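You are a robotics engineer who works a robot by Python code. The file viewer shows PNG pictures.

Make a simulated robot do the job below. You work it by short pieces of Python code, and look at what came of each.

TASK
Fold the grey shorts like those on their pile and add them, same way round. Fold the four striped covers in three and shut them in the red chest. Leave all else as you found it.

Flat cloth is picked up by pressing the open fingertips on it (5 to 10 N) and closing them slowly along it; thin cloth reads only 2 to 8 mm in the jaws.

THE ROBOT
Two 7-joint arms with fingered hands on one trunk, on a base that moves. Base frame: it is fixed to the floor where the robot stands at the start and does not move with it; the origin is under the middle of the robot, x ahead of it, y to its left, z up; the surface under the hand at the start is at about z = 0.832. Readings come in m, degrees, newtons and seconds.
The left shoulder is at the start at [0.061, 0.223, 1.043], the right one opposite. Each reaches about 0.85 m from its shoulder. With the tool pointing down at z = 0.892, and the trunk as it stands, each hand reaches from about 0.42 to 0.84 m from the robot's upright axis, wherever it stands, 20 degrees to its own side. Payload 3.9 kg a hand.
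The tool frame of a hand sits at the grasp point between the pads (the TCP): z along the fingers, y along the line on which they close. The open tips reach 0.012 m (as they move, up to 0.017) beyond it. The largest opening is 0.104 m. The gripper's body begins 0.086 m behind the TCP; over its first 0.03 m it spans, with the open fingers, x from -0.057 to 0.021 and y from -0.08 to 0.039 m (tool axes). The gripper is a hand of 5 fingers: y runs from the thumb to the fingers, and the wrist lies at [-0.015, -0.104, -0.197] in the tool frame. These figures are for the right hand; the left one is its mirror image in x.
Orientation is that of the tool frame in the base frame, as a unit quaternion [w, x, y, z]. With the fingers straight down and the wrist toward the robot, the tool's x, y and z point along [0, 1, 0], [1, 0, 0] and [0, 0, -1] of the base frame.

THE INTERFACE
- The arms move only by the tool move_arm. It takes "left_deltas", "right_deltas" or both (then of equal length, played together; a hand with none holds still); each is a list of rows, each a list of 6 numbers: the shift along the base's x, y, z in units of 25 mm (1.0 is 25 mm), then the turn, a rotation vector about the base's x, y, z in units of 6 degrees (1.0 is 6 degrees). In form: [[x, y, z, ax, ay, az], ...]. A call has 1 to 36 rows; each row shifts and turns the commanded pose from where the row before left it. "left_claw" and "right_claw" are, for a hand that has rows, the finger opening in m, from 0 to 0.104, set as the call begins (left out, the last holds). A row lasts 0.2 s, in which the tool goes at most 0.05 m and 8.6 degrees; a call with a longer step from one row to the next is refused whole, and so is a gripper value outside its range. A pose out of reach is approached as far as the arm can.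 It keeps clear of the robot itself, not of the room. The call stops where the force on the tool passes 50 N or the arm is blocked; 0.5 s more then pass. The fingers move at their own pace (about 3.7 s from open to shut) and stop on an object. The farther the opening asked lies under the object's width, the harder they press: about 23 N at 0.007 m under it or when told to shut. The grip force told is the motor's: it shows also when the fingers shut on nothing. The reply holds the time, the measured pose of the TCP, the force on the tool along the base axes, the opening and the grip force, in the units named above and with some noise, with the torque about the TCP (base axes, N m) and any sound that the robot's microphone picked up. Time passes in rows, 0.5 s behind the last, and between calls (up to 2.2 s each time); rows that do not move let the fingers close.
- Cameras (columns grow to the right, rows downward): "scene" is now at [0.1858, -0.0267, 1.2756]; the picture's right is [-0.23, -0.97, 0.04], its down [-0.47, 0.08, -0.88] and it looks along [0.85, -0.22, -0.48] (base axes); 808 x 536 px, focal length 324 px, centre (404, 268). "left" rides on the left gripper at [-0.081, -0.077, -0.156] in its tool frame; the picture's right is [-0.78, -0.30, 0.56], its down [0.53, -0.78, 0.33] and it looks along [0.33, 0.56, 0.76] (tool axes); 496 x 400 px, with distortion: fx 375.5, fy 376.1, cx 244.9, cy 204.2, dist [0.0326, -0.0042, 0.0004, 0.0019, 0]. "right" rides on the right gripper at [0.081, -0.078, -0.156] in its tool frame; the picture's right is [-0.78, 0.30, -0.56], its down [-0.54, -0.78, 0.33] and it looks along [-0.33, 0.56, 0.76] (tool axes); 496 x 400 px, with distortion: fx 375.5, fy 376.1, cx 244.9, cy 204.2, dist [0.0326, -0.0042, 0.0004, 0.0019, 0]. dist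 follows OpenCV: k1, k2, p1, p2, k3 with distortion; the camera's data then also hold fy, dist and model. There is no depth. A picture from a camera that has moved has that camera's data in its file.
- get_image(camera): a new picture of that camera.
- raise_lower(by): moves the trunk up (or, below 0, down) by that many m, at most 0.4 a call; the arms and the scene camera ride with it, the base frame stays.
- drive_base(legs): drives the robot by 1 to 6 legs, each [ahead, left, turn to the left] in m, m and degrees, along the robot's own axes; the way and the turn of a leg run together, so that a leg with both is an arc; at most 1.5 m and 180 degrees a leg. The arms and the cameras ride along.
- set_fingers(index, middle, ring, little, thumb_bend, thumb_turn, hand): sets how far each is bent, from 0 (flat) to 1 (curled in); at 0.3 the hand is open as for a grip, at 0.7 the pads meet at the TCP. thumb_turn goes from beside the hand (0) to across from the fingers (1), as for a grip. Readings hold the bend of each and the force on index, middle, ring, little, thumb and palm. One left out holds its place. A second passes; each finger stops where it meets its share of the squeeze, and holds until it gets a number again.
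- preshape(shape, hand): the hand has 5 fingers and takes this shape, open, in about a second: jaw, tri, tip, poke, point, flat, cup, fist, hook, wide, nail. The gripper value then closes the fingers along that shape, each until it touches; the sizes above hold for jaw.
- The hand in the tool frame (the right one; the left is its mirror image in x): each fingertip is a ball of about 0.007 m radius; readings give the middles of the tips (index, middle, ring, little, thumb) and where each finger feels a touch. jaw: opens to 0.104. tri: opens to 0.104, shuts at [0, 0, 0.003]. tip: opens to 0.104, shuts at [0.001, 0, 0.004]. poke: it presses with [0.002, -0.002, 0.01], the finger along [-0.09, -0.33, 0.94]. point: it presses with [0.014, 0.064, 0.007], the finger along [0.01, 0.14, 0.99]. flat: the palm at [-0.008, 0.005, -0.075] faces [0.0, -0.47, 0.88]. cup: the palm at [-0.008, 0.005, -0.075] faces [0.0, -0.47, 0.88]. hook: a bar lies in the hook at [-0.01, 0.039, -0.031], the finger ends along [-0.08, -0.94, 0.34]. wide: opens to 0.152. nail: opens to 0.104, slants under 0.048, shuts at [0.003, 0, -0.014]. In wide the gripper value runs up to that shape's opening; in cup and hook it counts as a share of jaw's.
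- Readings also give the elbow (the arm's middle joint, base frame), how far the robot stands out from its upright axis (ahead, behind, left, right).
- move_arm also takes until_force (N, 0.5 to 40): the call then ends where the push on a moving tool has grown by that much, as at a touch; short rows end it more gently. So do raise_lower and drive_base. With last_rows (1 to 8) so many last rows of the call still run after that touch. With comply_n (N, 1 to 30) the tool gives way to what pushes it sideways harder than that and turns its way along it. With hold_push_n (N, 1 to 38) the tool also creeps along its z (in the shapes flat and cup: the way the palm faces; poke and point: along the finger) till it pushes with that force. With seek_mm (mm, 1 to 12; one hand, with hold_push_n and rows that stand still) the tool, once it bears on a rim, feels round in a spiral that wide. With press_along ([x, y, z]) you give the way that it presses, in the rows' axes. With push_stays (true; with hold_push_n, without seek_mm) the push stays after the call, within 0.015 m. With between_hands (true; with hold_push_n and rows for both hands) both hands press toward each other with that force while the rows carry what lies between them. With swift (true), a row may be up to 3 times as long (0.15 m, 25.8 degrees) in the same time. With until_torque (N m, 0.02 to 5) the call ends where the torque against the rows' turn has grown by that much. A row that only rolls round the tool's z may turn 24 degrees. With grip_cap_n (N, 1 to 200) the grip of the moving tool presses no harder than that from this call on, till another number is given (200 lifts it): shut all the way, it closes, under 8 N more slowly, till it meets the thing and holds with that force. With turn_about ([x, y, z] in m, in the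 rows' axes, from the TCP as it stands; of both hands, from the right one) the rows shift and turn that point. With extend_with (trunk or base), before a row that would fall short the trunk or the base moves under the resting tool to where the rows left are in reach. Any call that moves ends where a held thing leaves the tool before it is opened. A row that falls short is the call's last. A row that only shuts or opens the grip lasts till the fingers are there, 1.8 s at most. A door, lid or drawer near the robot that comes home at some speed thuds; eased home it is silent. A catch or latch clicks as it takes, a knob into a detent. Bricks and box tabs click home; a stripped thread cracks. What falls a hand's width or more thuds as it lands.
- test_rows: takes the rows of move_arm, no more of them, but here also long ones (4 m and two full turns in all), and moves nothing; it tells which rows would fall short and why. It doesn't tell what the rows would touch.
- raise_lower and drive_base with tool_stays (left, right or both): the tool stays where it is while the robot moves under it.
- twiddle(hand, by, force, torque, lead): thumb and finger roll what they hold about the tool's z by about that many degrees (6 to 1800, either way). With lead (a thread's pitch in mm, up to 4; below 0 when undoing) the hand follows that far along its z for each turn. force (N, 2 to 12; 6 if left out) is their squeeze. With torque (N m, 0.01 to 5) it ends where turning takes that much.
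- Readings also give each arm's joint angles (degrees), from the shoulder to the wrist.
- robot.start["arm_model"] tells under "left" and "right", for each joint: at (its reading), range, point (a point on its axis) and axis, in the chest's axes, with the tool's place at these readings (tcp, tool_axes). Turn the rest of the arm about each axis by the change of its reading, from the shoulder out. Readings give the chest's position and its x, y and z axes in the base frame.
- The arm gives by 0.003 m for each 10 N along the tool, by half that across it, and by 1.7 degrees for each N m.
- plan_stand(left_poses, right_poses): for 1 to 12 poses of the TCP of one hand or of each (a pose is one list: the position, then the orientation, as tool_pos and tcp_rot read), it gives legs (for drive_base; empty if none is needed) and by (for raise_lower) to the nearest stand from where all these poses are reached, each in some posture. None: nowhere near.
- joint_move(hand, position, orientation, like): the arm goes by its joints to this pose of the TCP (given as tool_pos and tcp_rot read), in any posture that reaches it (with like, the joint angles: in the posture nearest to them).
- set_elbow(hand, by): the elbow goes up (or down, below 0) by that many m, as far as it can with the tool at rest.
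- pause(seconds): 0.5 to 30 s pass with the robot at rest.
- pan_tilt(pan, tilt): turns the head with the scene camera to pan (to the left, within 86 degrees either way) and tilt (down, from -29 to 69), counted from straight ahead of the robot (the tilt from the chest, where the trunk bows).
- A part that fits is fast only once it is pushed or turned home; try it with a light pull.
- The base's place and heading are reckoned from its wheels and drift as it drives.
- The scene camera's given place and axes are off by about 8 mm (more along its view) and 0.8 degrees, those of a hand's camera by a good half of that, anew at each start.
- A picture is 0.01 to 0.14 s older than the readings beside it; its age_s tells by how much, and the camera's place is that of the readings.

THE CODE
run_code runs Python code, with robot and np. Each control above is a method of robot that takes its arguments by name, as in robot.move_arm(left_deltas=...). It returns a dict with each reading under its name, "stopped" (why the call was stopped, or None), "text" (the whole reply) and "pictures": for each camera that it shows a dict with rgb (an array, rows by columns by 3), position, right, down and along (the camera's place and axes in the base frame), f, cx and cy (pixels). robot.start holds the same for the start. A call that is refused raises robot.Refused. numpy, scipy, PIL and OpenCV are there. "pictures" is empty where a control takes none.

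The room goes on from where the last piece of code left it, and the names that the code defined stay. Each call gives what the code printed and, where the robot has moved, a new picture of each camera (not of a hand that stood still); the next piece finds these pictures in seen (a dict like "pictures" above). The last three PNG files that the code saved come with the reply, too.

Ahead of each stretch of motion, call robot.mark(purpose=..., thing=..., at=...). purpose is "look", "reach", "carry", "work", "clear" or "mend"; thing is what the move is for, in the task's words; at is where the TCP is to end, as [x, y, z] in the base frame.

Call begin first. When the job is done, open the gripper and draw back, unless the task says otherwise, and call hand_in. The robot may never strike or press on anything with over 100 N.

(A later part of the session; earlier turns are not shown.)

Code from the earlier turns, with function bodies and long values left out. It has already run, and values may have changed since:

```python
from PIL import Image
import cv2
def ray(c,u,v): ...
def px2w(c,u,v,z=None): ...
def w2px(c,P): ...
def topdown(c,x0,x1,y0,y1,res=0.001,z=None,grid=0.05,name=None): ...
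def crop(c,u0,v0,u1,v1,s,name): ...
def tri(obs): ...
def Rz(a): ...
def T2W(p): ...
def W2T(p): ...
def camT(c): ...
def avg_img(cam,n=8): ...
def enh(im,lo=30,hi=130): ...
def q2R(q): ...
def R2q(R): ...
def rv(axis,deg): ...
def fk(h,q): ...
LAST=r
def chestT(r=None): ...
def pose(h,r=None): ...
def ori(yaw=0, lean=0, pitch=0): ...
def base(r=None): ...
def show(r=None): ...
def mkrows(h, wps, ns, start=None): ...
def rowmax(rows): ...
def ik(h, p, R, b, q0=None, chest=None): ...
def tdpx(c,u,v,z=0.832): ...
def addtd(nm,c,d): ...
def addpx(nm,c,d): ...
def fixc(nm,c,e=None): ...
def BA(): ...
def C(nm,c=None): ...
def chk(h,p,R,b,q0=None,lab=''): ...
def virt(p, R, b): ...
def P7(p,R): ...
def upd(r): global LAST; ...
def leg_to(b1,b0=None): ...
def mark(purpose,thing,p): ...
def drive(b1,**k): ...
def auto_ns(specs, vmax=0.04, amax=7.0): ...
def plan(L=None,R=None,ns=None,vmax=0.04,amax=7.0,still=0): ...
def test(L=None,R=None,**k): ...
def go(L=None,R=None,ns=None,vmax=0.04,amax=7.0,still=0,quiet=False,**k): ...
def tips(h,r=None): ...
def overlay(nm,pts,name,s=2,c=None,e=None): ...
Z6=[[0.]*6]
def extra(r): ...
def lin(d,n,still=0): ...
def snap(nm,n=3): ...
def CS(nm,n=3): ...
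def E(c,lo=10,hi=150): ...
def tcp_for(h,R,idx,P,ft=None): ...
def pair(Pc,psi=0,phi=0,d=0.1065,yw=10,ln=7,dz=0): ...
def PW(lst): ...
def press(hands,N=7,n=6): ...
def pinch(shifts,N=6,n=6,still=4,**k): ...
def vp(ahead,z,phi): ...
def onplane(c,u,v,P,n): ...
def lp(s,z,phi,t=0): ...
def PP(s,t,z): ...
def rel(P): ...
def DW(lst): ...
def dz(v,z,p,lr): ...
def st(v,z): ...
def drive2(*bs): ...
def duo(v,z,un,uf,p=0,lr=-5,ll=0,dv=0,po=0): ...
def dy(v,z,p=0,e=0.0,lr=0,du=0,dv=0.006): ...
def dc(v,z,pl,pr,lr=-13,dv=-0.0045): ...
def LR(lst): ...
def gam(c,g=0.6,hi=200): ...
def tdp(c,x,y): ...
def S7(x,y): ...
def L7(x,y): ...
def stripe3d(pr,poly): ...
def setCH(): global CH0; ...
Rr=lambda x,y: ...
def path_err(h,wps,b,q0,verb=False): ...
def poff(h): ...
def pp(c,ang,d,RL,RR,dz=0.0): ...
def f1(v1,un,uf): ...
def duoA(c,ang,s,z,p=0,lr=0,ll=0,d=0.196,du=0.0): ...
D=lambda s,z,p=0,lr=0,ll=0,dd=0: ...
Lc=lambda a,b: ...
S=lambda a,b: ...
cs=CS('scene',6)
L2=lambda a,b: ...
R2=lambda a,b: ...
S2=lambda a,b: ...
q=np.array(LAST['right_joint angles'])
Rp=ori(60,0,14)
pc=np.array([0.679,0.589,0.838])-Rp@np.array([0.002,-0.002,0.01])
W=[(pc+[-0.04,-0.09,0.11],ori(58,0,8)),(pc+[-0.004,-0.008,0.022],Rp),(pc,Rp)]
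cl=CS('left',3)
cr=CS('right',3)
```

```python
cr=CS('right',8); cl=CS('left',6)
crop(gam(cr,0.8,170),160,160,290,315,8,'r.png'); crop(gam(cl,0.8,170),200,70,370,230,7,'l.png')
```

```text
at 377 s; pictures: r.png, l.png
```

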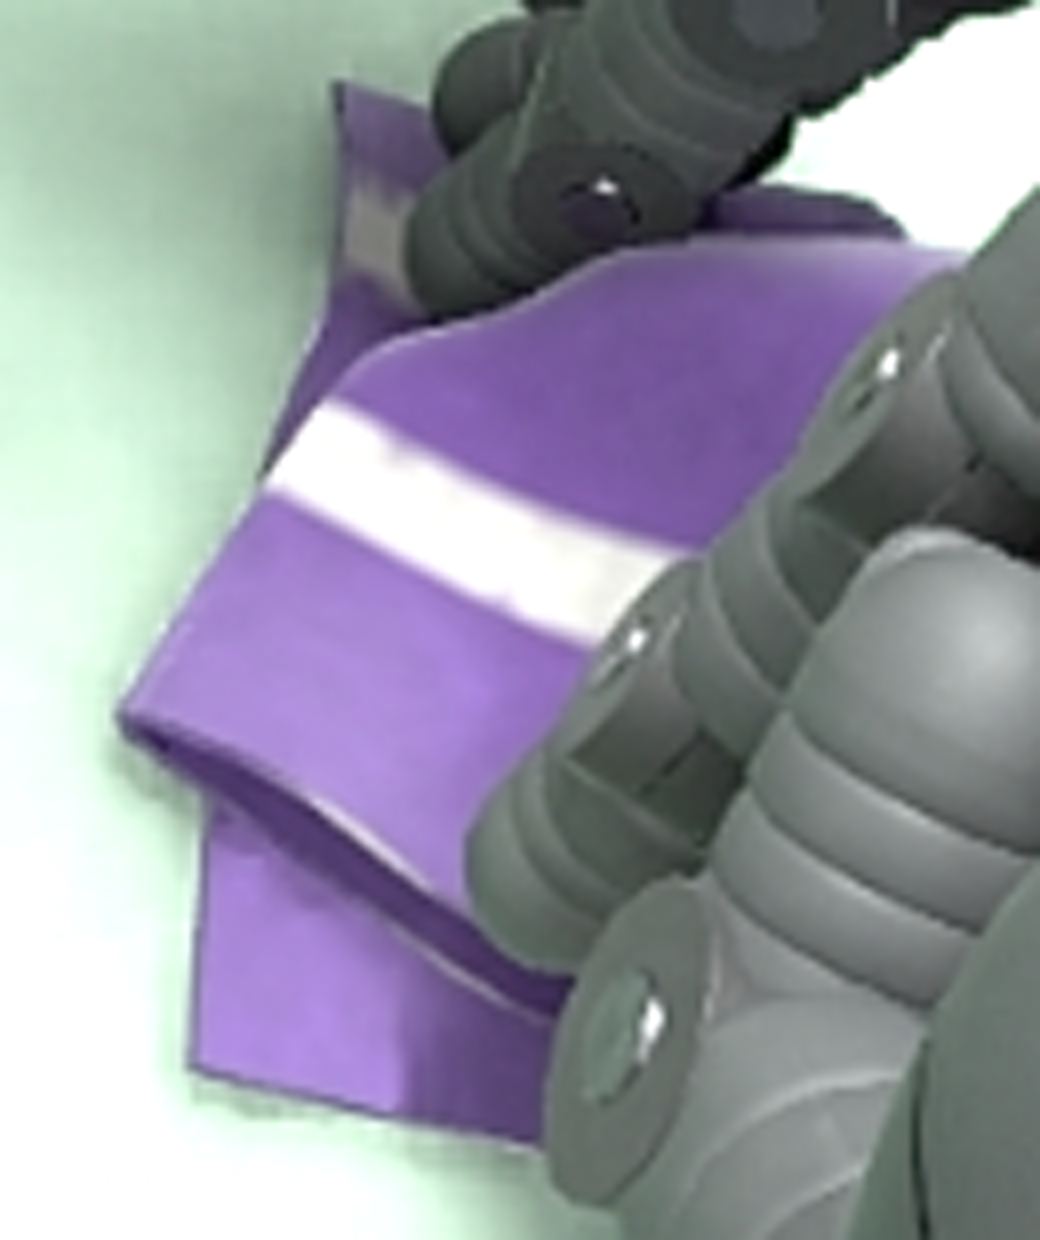

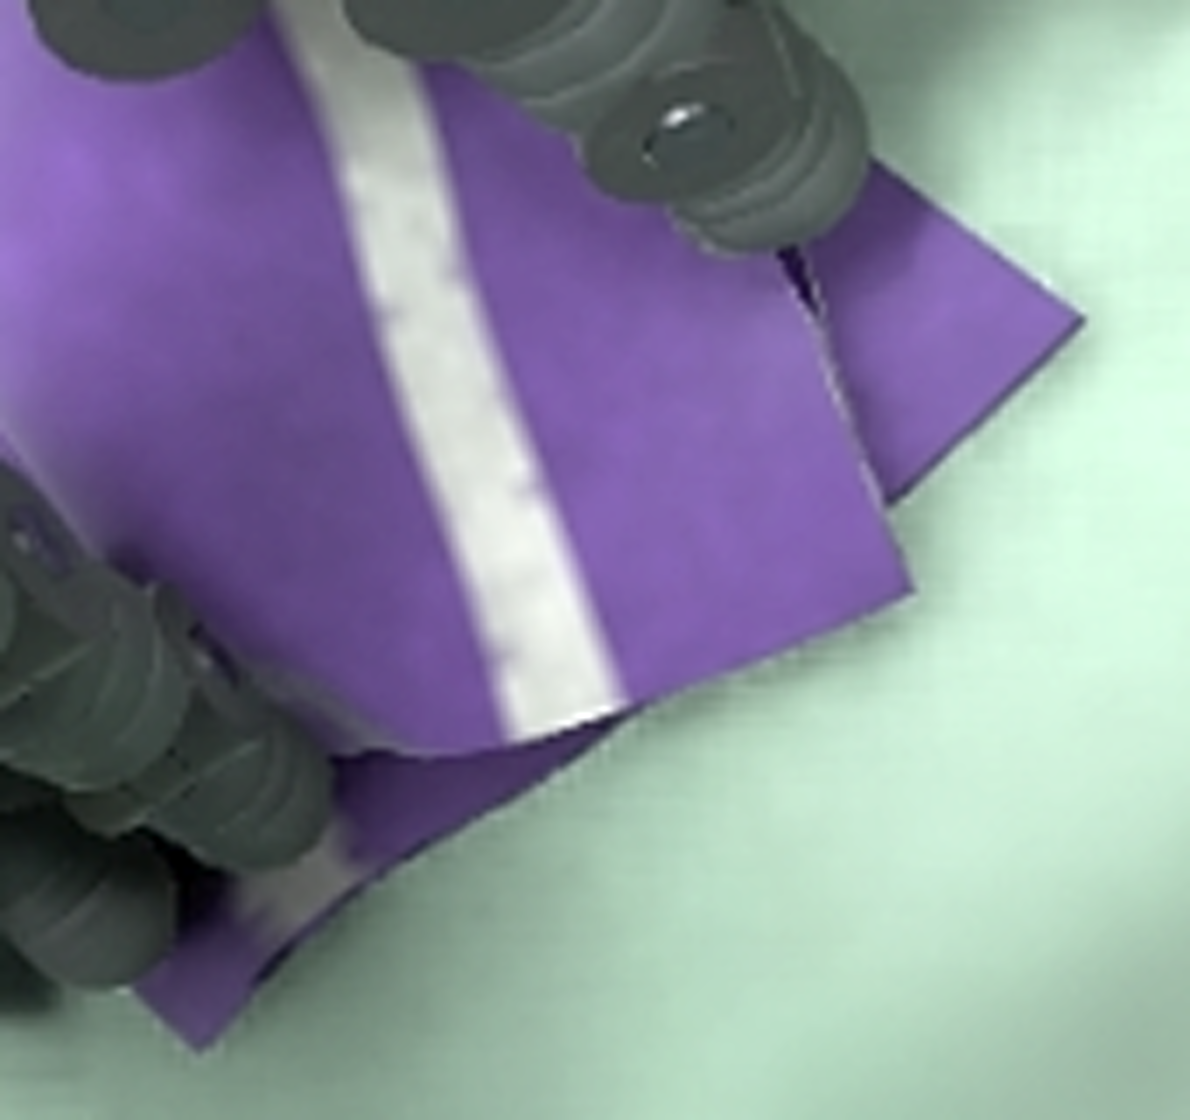

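```python
p,R=pose('left')
mark('work','purple striped cover',p+[0.0,0.08,0])
rr=lin([-0.004,-0.002,-0.011],2)+Z6*10; rl=Z6*6+lin([0.005,0.08,0],6)
r=upd(robot.move_arm(left_deltas=rl,right_deltas=rr,hold_push_n=6,press_along=[0,0,-1])); show(); extra(r); print(tips('right')[0])
cl=CS('left',3); cs=CS('scene',4); cr=CS('right',3)
Image.fromarray(np.hstack([gam(cl,0.8,200)['rgb'],gam(cr,0.8,200)['rgb']])).resize((1984,800),Image.BICUBIC).save('h.png')
topdown(gam(cs,0.9,200),0.55,1.0,0.4,0.9,res=0.0005,z=0.824,grid=0.05,name='td.png');
```

```text
t 380.1 stopped None base [0.134 0.552 0.8  ]
  left [0.6614 0.7576 0.8348] y [ 0.9  -0.43 -0.06] z [-0.05  0.03 -1.  ] F [-0.1 -1.6  5.9] w 0.0894 gf 0.0 ff [0.0, 5.8, 0.0, 0.0, 0.1, 0.0] elb [0.34 0.99 0.99] q [50.1, 42.9, -49.8, 98.3, 51.8, -68.3, 16.0]
  right [0.6787 0.5876 0.8297] y [0.48 0.84 0.24] z [ 0.12  0.21 -0.97] F [0.8 1.  4.9] w 0.0 gf 0.1 ff [0.1, 0.0, 0.1, 0.0, 0.0, 0.0] elb [0.44 0.2  1.04] q [69.9, 26.9, -83.7, 84.6, 71.6, -32.7, -2.4]
  >> ['left_touch: [-, [0.009, 0.0537, 0.0117], -, -, -]']
[0.67592848 0.58824158 0.82731998]
at 380 s; pictures: scene, right, left, h.png, td.png
```

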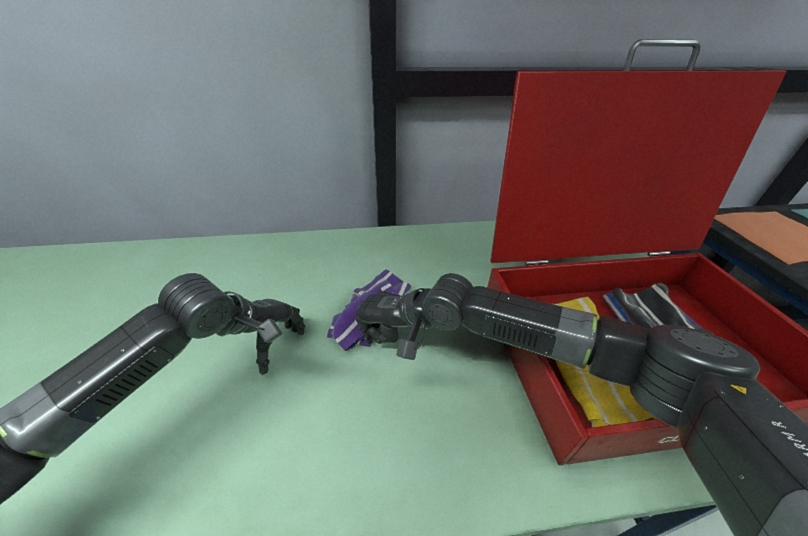

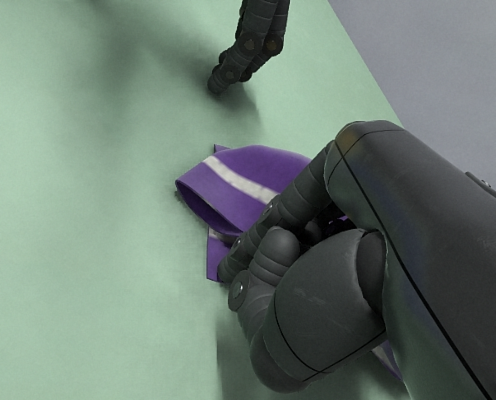

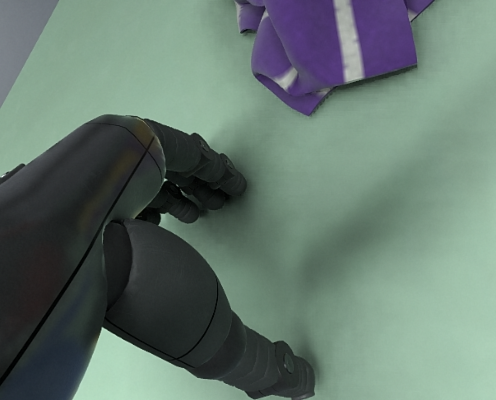

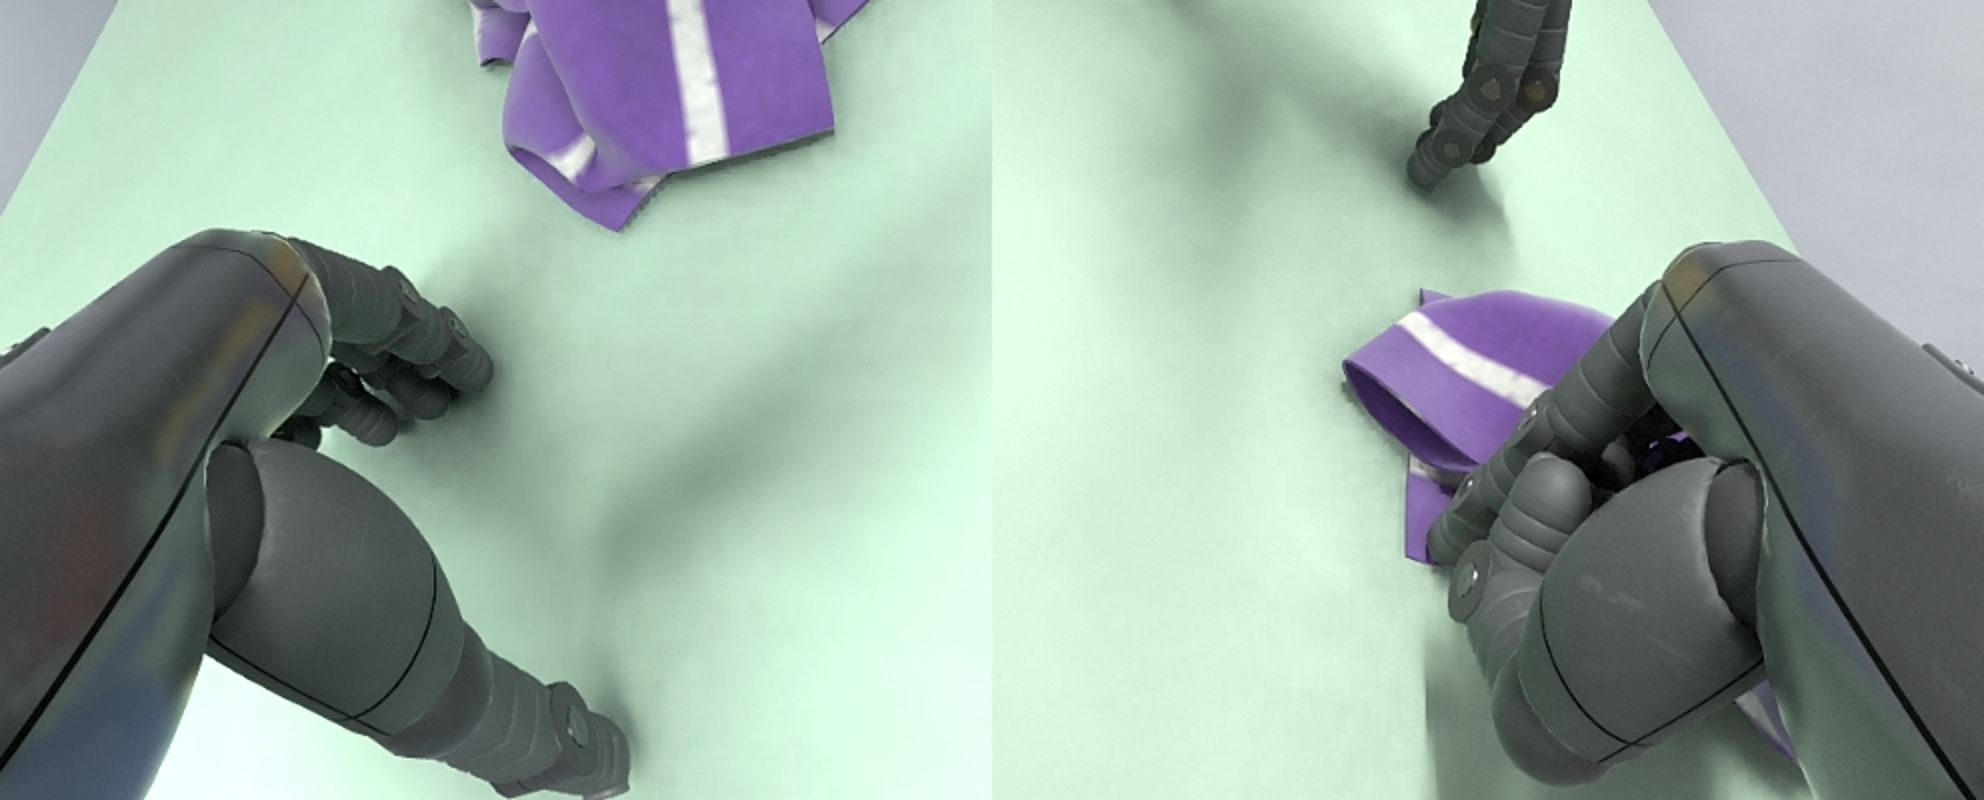

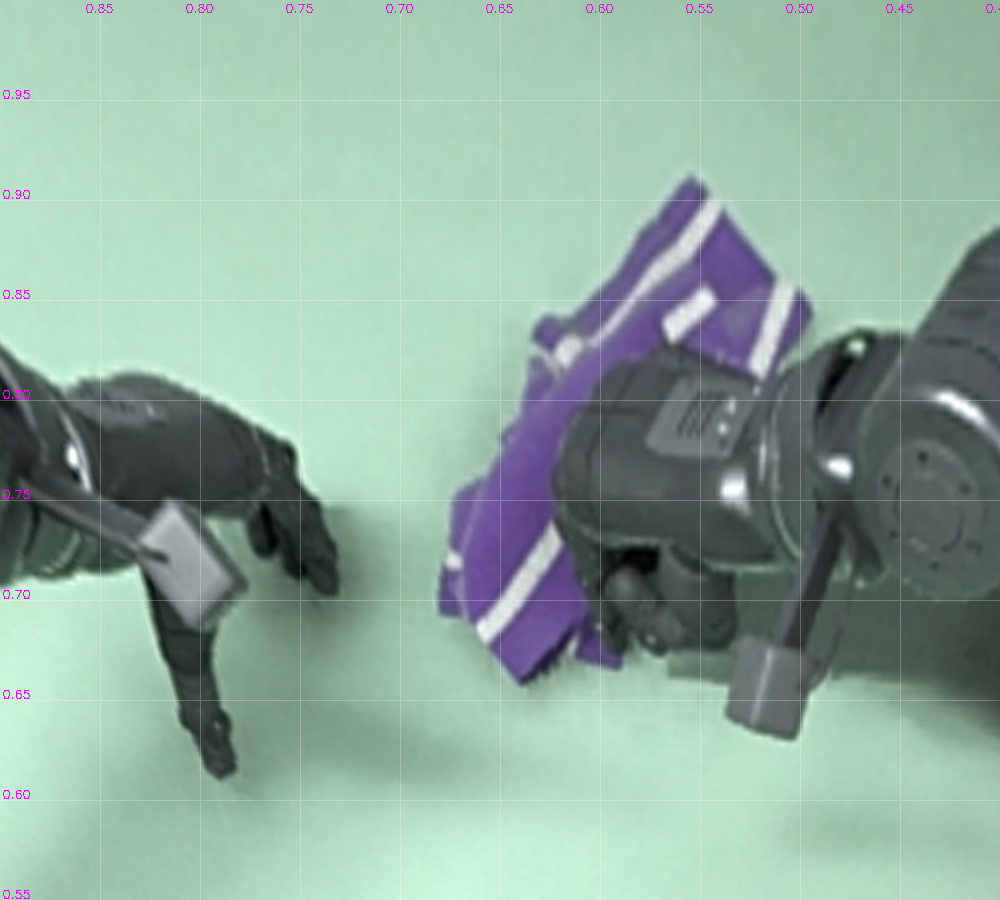

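```python
cr=CS('right',8); cl=CS('left',8); cs=CS('scene',8)
crop(gam(cr,0.8,170),160,130,320,295,7,'r.png'); crop(gam(cl,0.8,170),220,0,450,130,6,'l.png'); crop(gam(cs,0.8,200),315,255,425,360,10,'s.png')
```

```text
at 380 s; pictures: r.png, l.png, s.png
```

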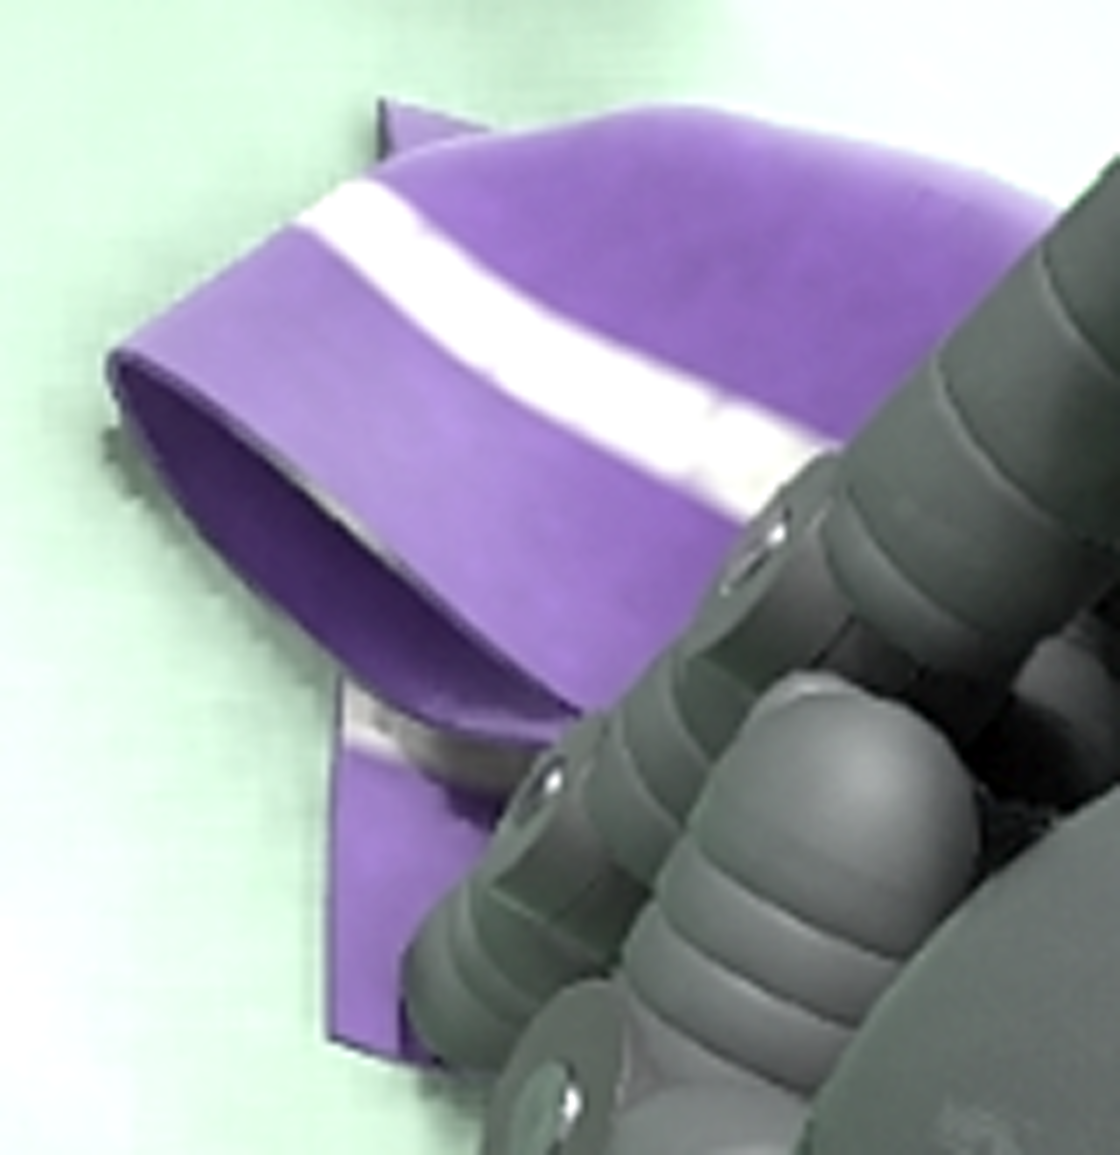

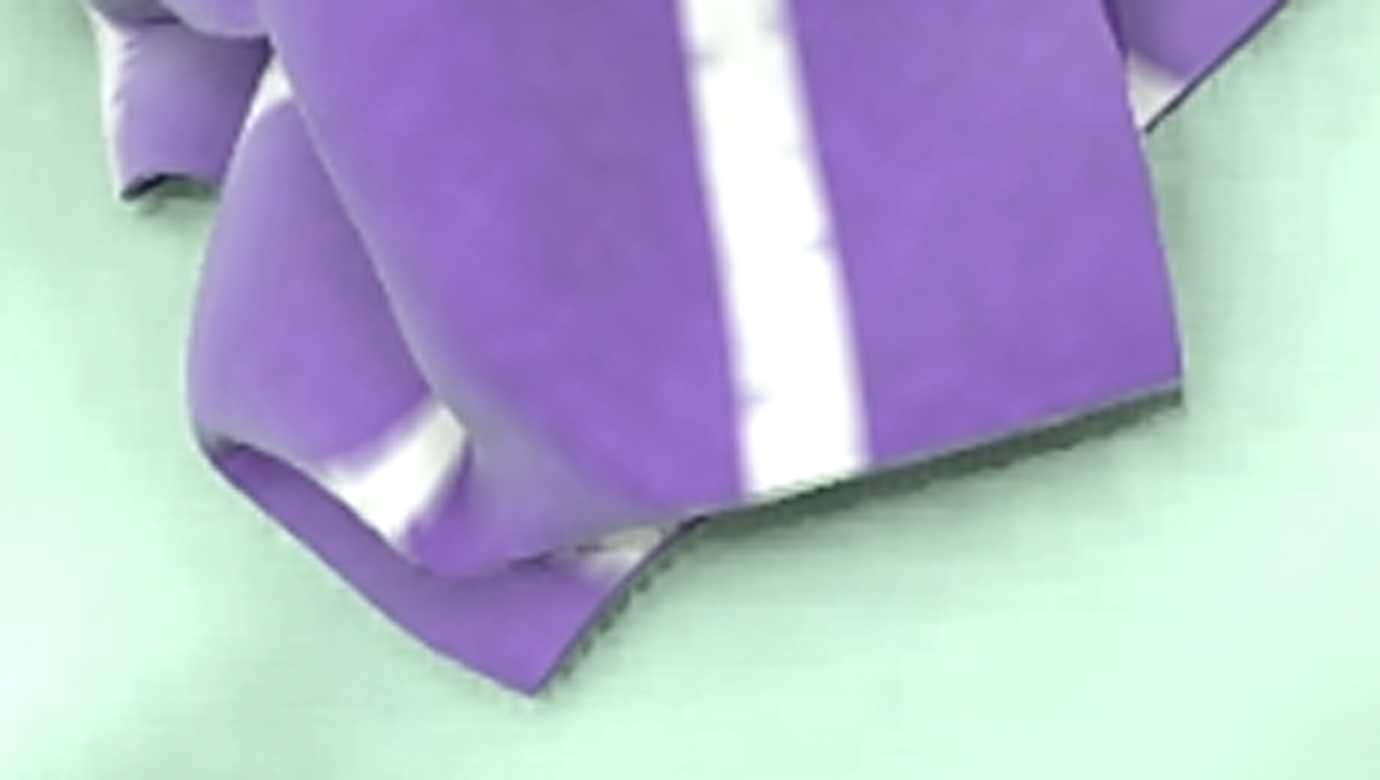

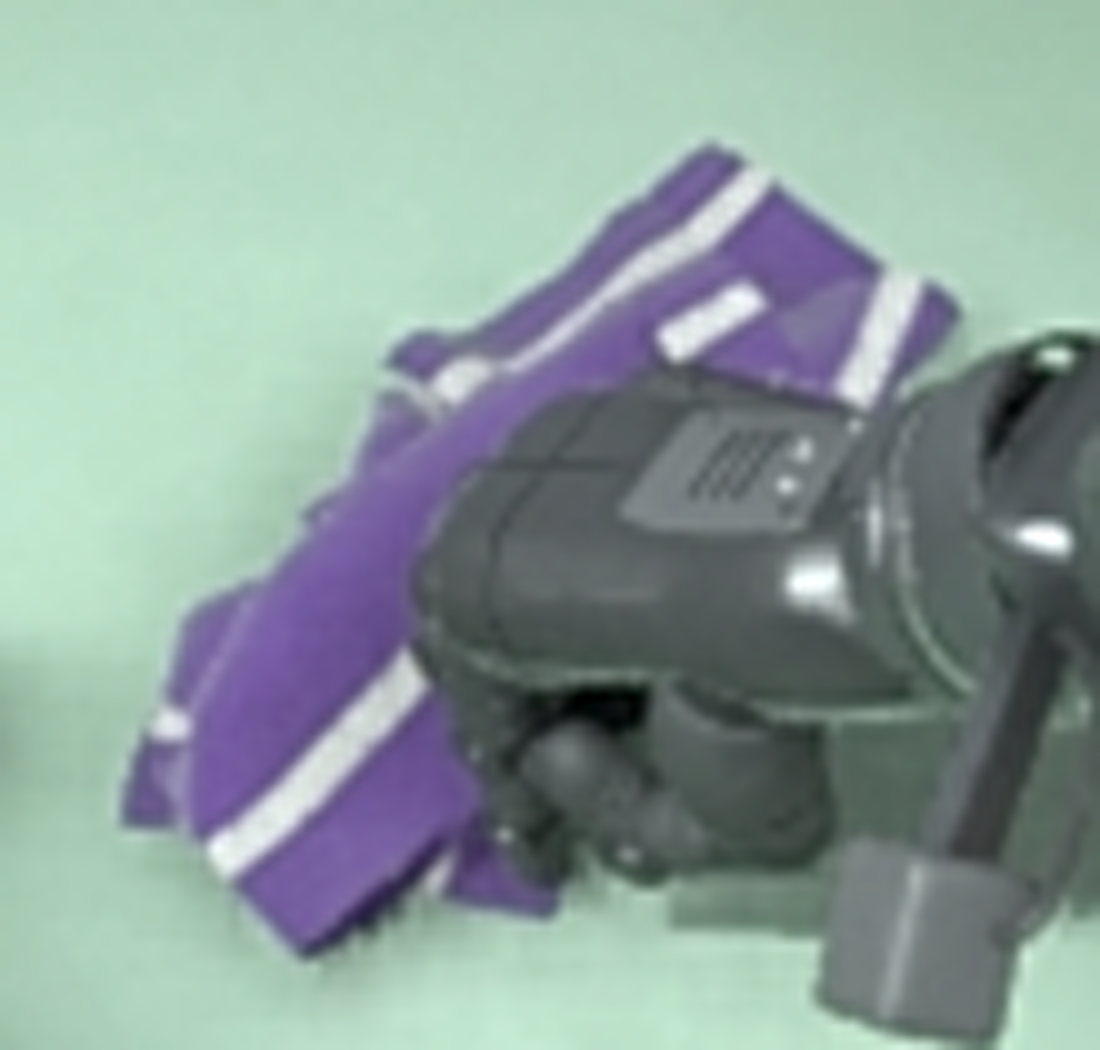

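```python
p,R=pose('right')
mark('work','purple striped cover',p+[-0.145,-0.02,0])
r=upd(robot.move_arm(right_deltas=Z6+lin([-0.145,-0.02,0],8),hold_push_n=7,press_along=[0,0,-1])); show(); extra(r); print(tips('right')[0])
cl=CS('left',3); cs=CS('scene',4); cr=CS('right',3)
Image.fromarray(np.hstack([gam(cl,0.8,200)['rgb'],gam(cr,0.8,200)['rgb']])).resize((1984,800),Image.BICUBIC).save('h.png')
topdown(gam(cs,0.9,200),0.45,0.9,0.4,0.9,res=0.0005,z=0.824,grid=0.05,name='td.png');
```

```text
t 382.5 stopped None base [0.134 0.552 0.8  ]
  left [0.6611 0.7576 0.835 ] y [ 0.9  -0.43 -0.06] z [-0.05  0.03 -1.  ] F [ 0.2 -1.5  5.5] w 0.0896 gf 0.1 ff [0.1, 5.6, 0.0, 0.1, 0.2, 0.0] elb [0.34 0.99 0.99] q [50.1, 42.9, -49.8, 98.3, 51.7, -68.3, 16.1]
  right [0.5342 0.5674 0.8293] y [0.48 0.84 0.25] z [ 0.12  0.21 -0.97] F [ 1.5 -0.3  6.7] w 0.0 gf 0.1 ff [0.1, 0.0, 0.0, 0.1, 0.0, 0.0] elb [0.38 0.14 1.  ] q [57.1, 39.6, -79.4, 117.9, 40.6, -42.7, 24.6]
  >> ['left_touch: [-, [0.0084, 0.0536, 0.0124], -, -, -]']
[0.53147627 0.56806617 0.82691611]
at 382 s; pictures: scene, right, h.png, td.png
```

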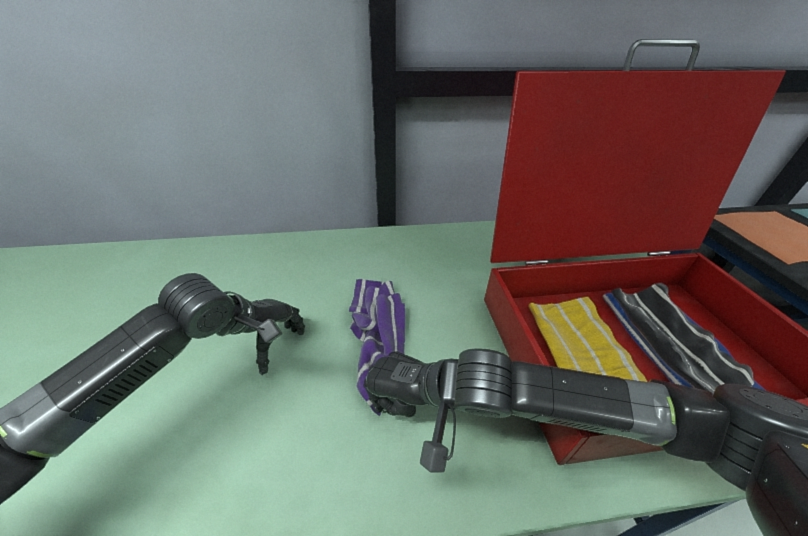

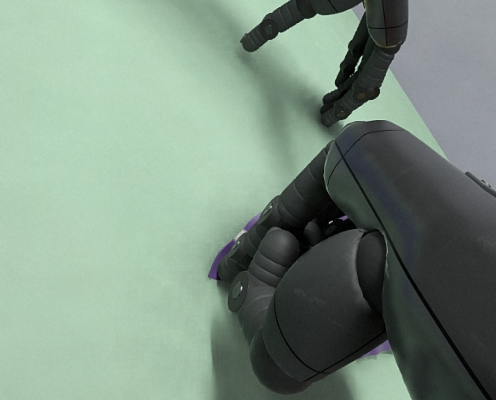

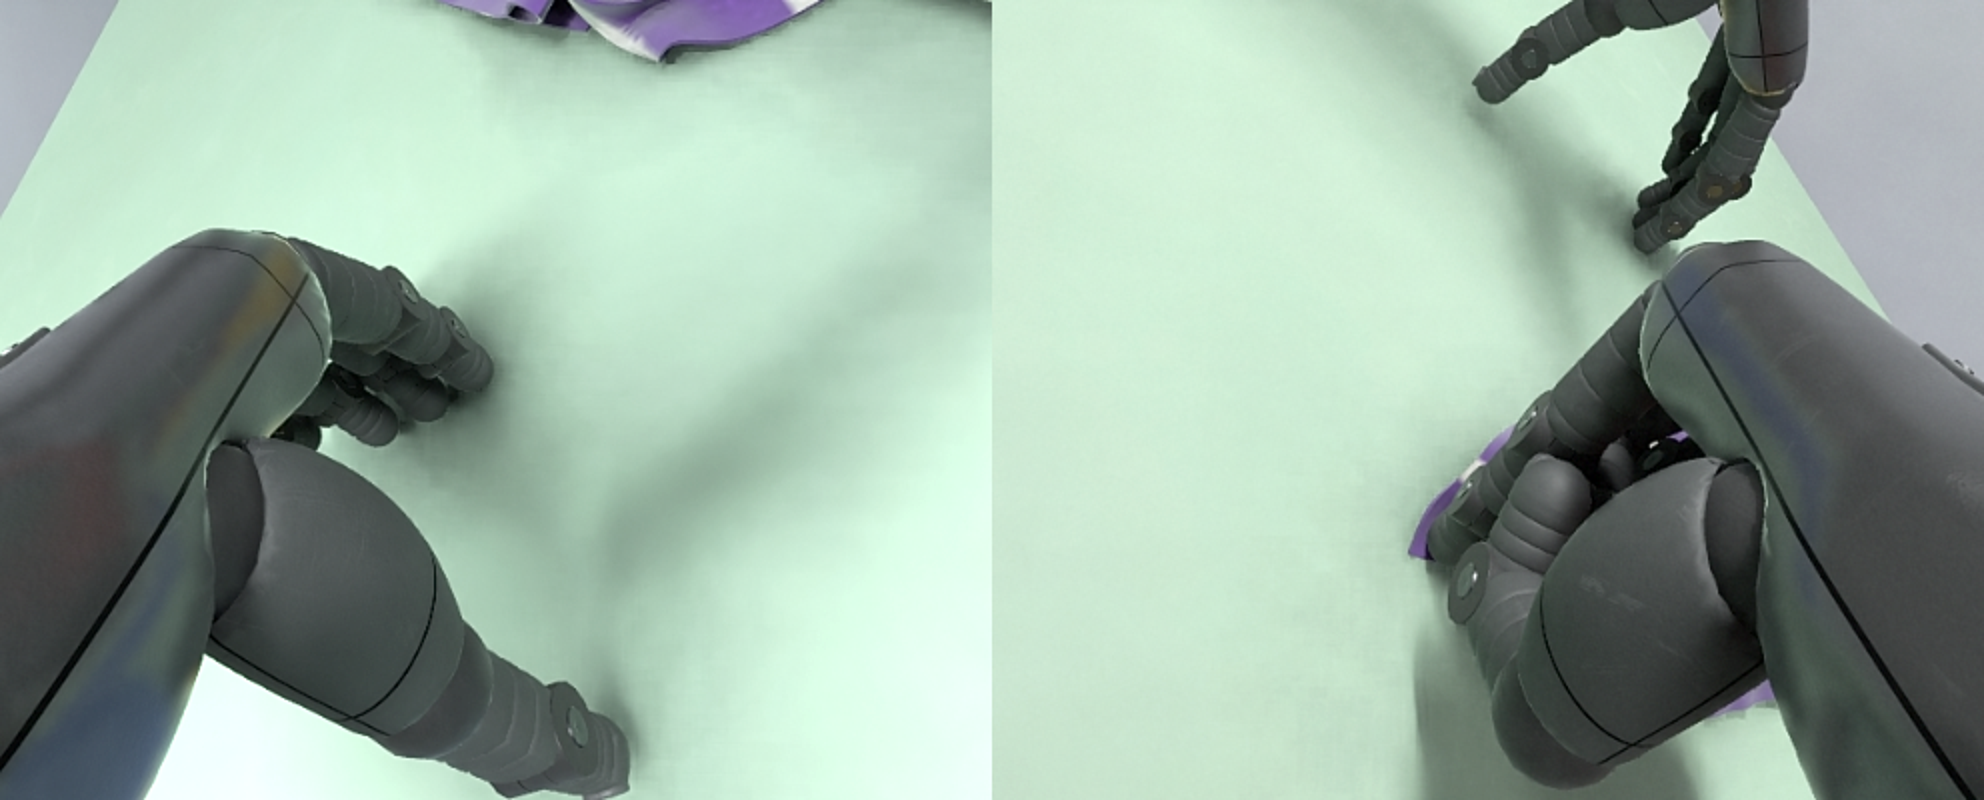

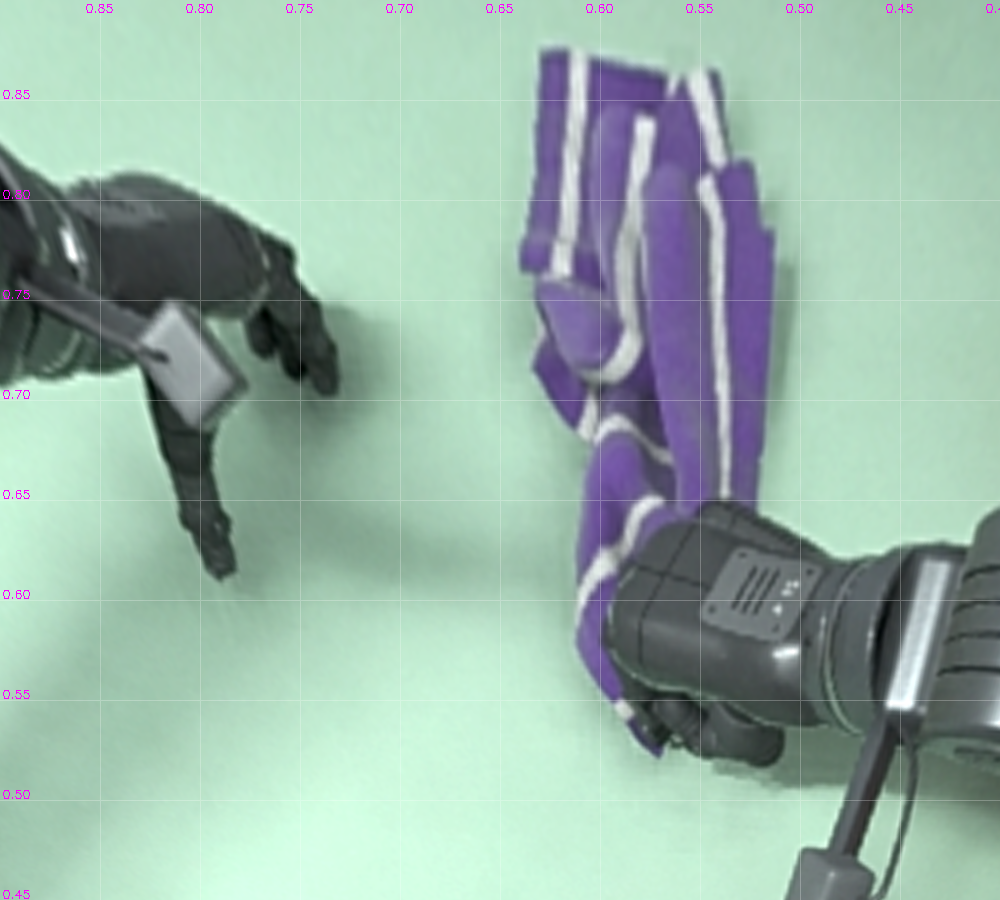

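```python
Rs=ori(-64,2,-4)
ft=np.array([[-0.006,0.052,0.004],[0.011,0.052,0.005]])
pm=np.array([0.812,0.620,0.838])-Rs@ft.mean(0); print(pm)
p,R=pose('left')
W=[(p+[0.015,-0.005,0.03],ori(-30,0,-4)),(pm+[-0.02,0.015,0.04],ori(-58,2,-4)),(pm+[-0.001,0.002,0.012],Rs),(pm,Rs)]
t=test(L=W,ns=[2,5,2,2])
if 'every row is in reach' in t['text']:
    mark('reach','purple striped cover',pm)
    r=go(L=W,ns=[2,5,2,2]); print(tips('left'))
    cl=CS('left',4); cs=CS('scene',4)
    crop(gam(cl,0.8,190),100,0,496,330,3,'l.png')
    topdown(gam(cs,0.9,200),0.45,0.9,0.4,0.9,res=0.0005,z=0.824,grid=0.05,name='td.png');
```

```text
[0.78689763 0.66512187 0.84602418]
TEST every row is in reach
left fingertips at the last pose, as now bent (base frame): [[0.977, 0.272, 0.835], [0.994, 0.272, 0.835], [1.01, 0.273, 0.84], [1.025, 0.273, 0.856], [0.974, 0.375, 0.844]]
t 385.2 stopped None base [0.134 0.552 0.9  ]
  left [0.786  0.6657 0.8428] y [ 0.45 -0.89 -0.08] z [-0.01  0.09 -1.  ] F [ 0.1  0.1 -0.1] w 0.089 gf 0.0 ff [0.1, 0.1, 0.1, 0.1, 0.1, 0.0] elb [0.46 0.83 1.04] q [71.4, 11.7, -51.8, 40.5, 73.0, -69.2, -48.0]
  right [0.5339 0.568  0.8294] y [0.48 0.84 0.25] z [ 0.12  0.21 -0.97] F [ 0.4 -0.2  8.5] w 0.0 gf 0.0 ff [0.3, 0.0, 0.1, 0.0, 0.1, 0.0] elb [0.38 0.14 1.  ] q [57.0, 39.6, -79.3, 118.1, 40.5, -42.7, 24.8]
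  >> ['right_touch: [[0.0026, 0.0032, 0.0097], -, -, -, -]', "left joints allow a turn about the tool's z of: [10.0, -130.0]"]
[[0.80299576 0.61846519 0.83503627]
 [0.81955525 0.62498491 0.83472528]
 [0.83421758 0.63179659 0.83897231]
 [0.84744042 0.6377777  0.85610685]
 [0.76217768 0.71298683 0.84458114]]
at 385 s; pictures: scene, left, l.png, td.png
```

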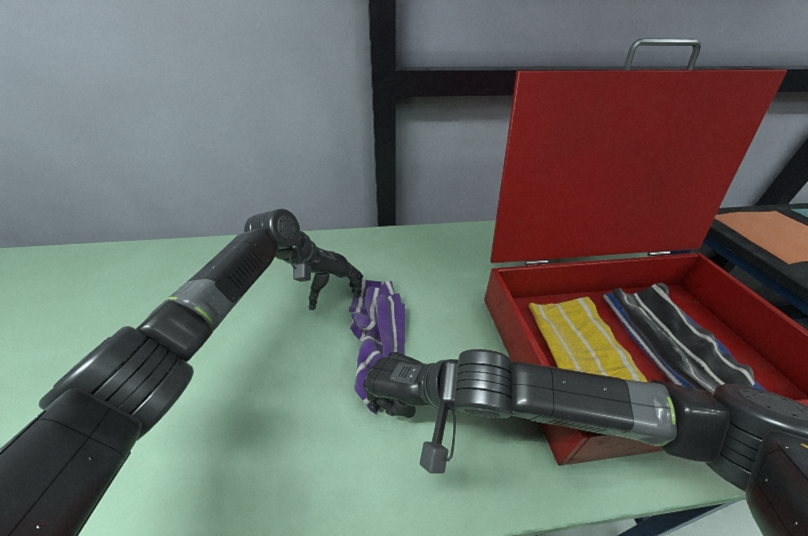

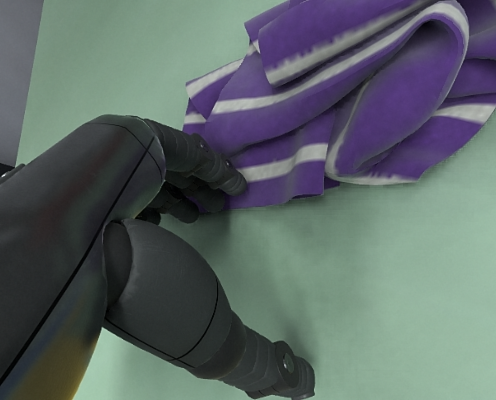

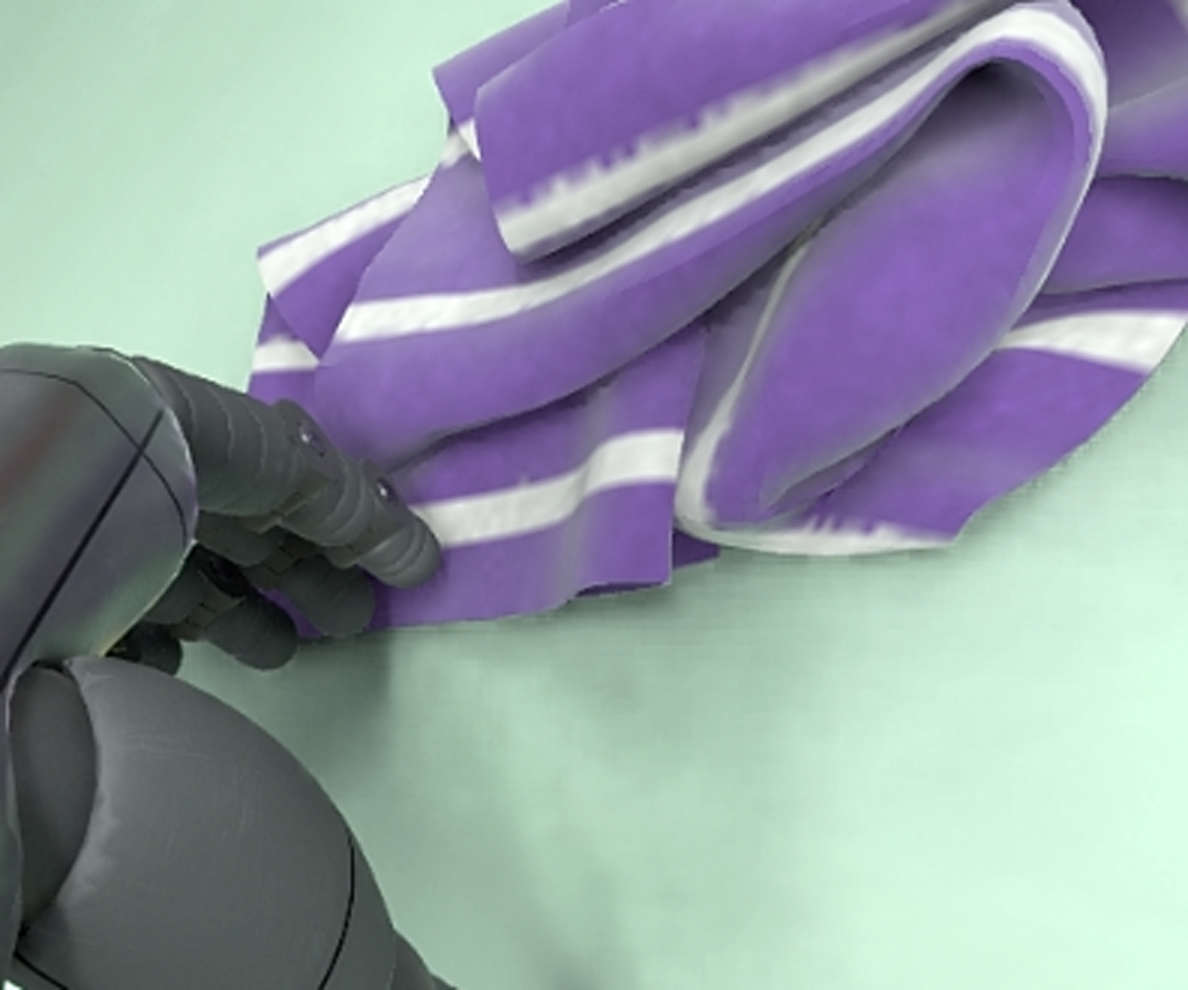

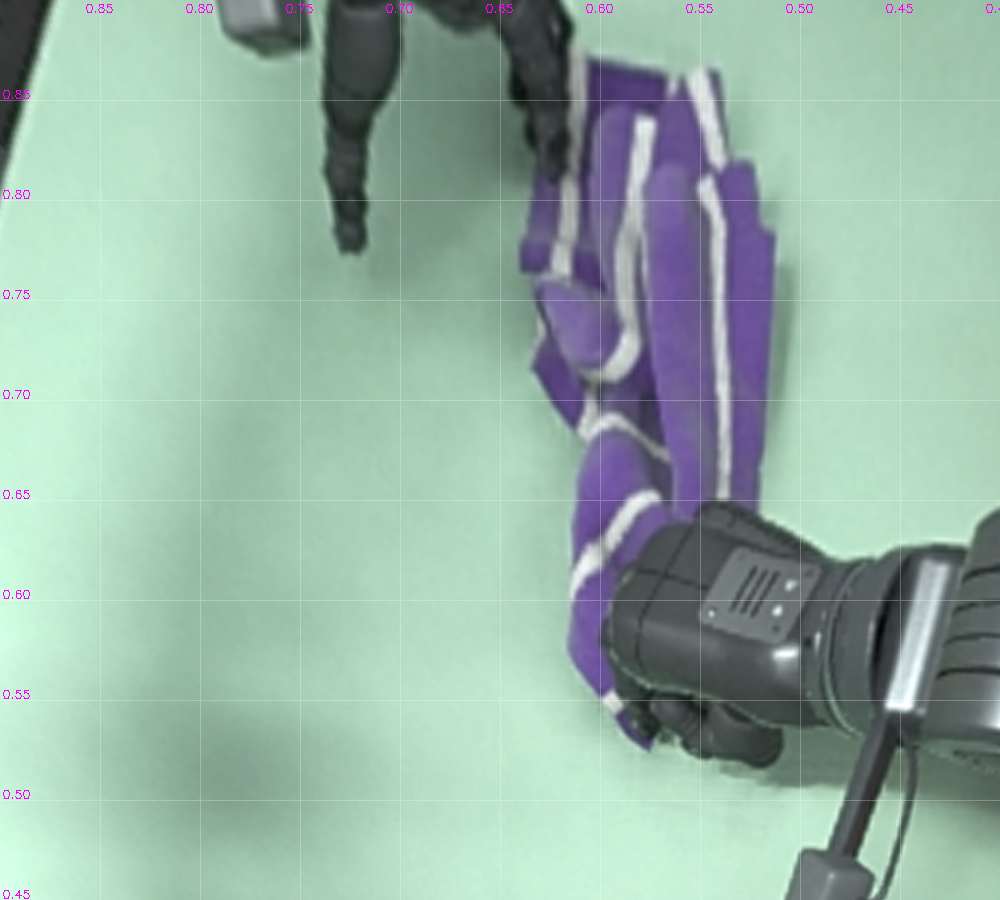

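```python
cr=CS('right',6)
im=cv2.resize(np.ascontiguousarray(gam(cr,0.8,180)['rgb'][170:330,170:330]),None,fx=7,fy=7,interpolation=cv2.INTER_CUBIC); Image.fromarray(im).save('r.png')
crop(gam(cs,0.8,200),335,330,435,430,10,'s.png')
print(tips('right'))
```

```text
[[0.53483567 0.57318693 0.82602803]
 [0.53425534 0.54961444 0.87336724]
 [0.54568009 0.53817281 0.88063526]
 [0.55510435 0.52967325 0.88747638]
 [0.5228148  0.56002238 0.86762278]]
at 385 s; pictures: r.png, s.png
```

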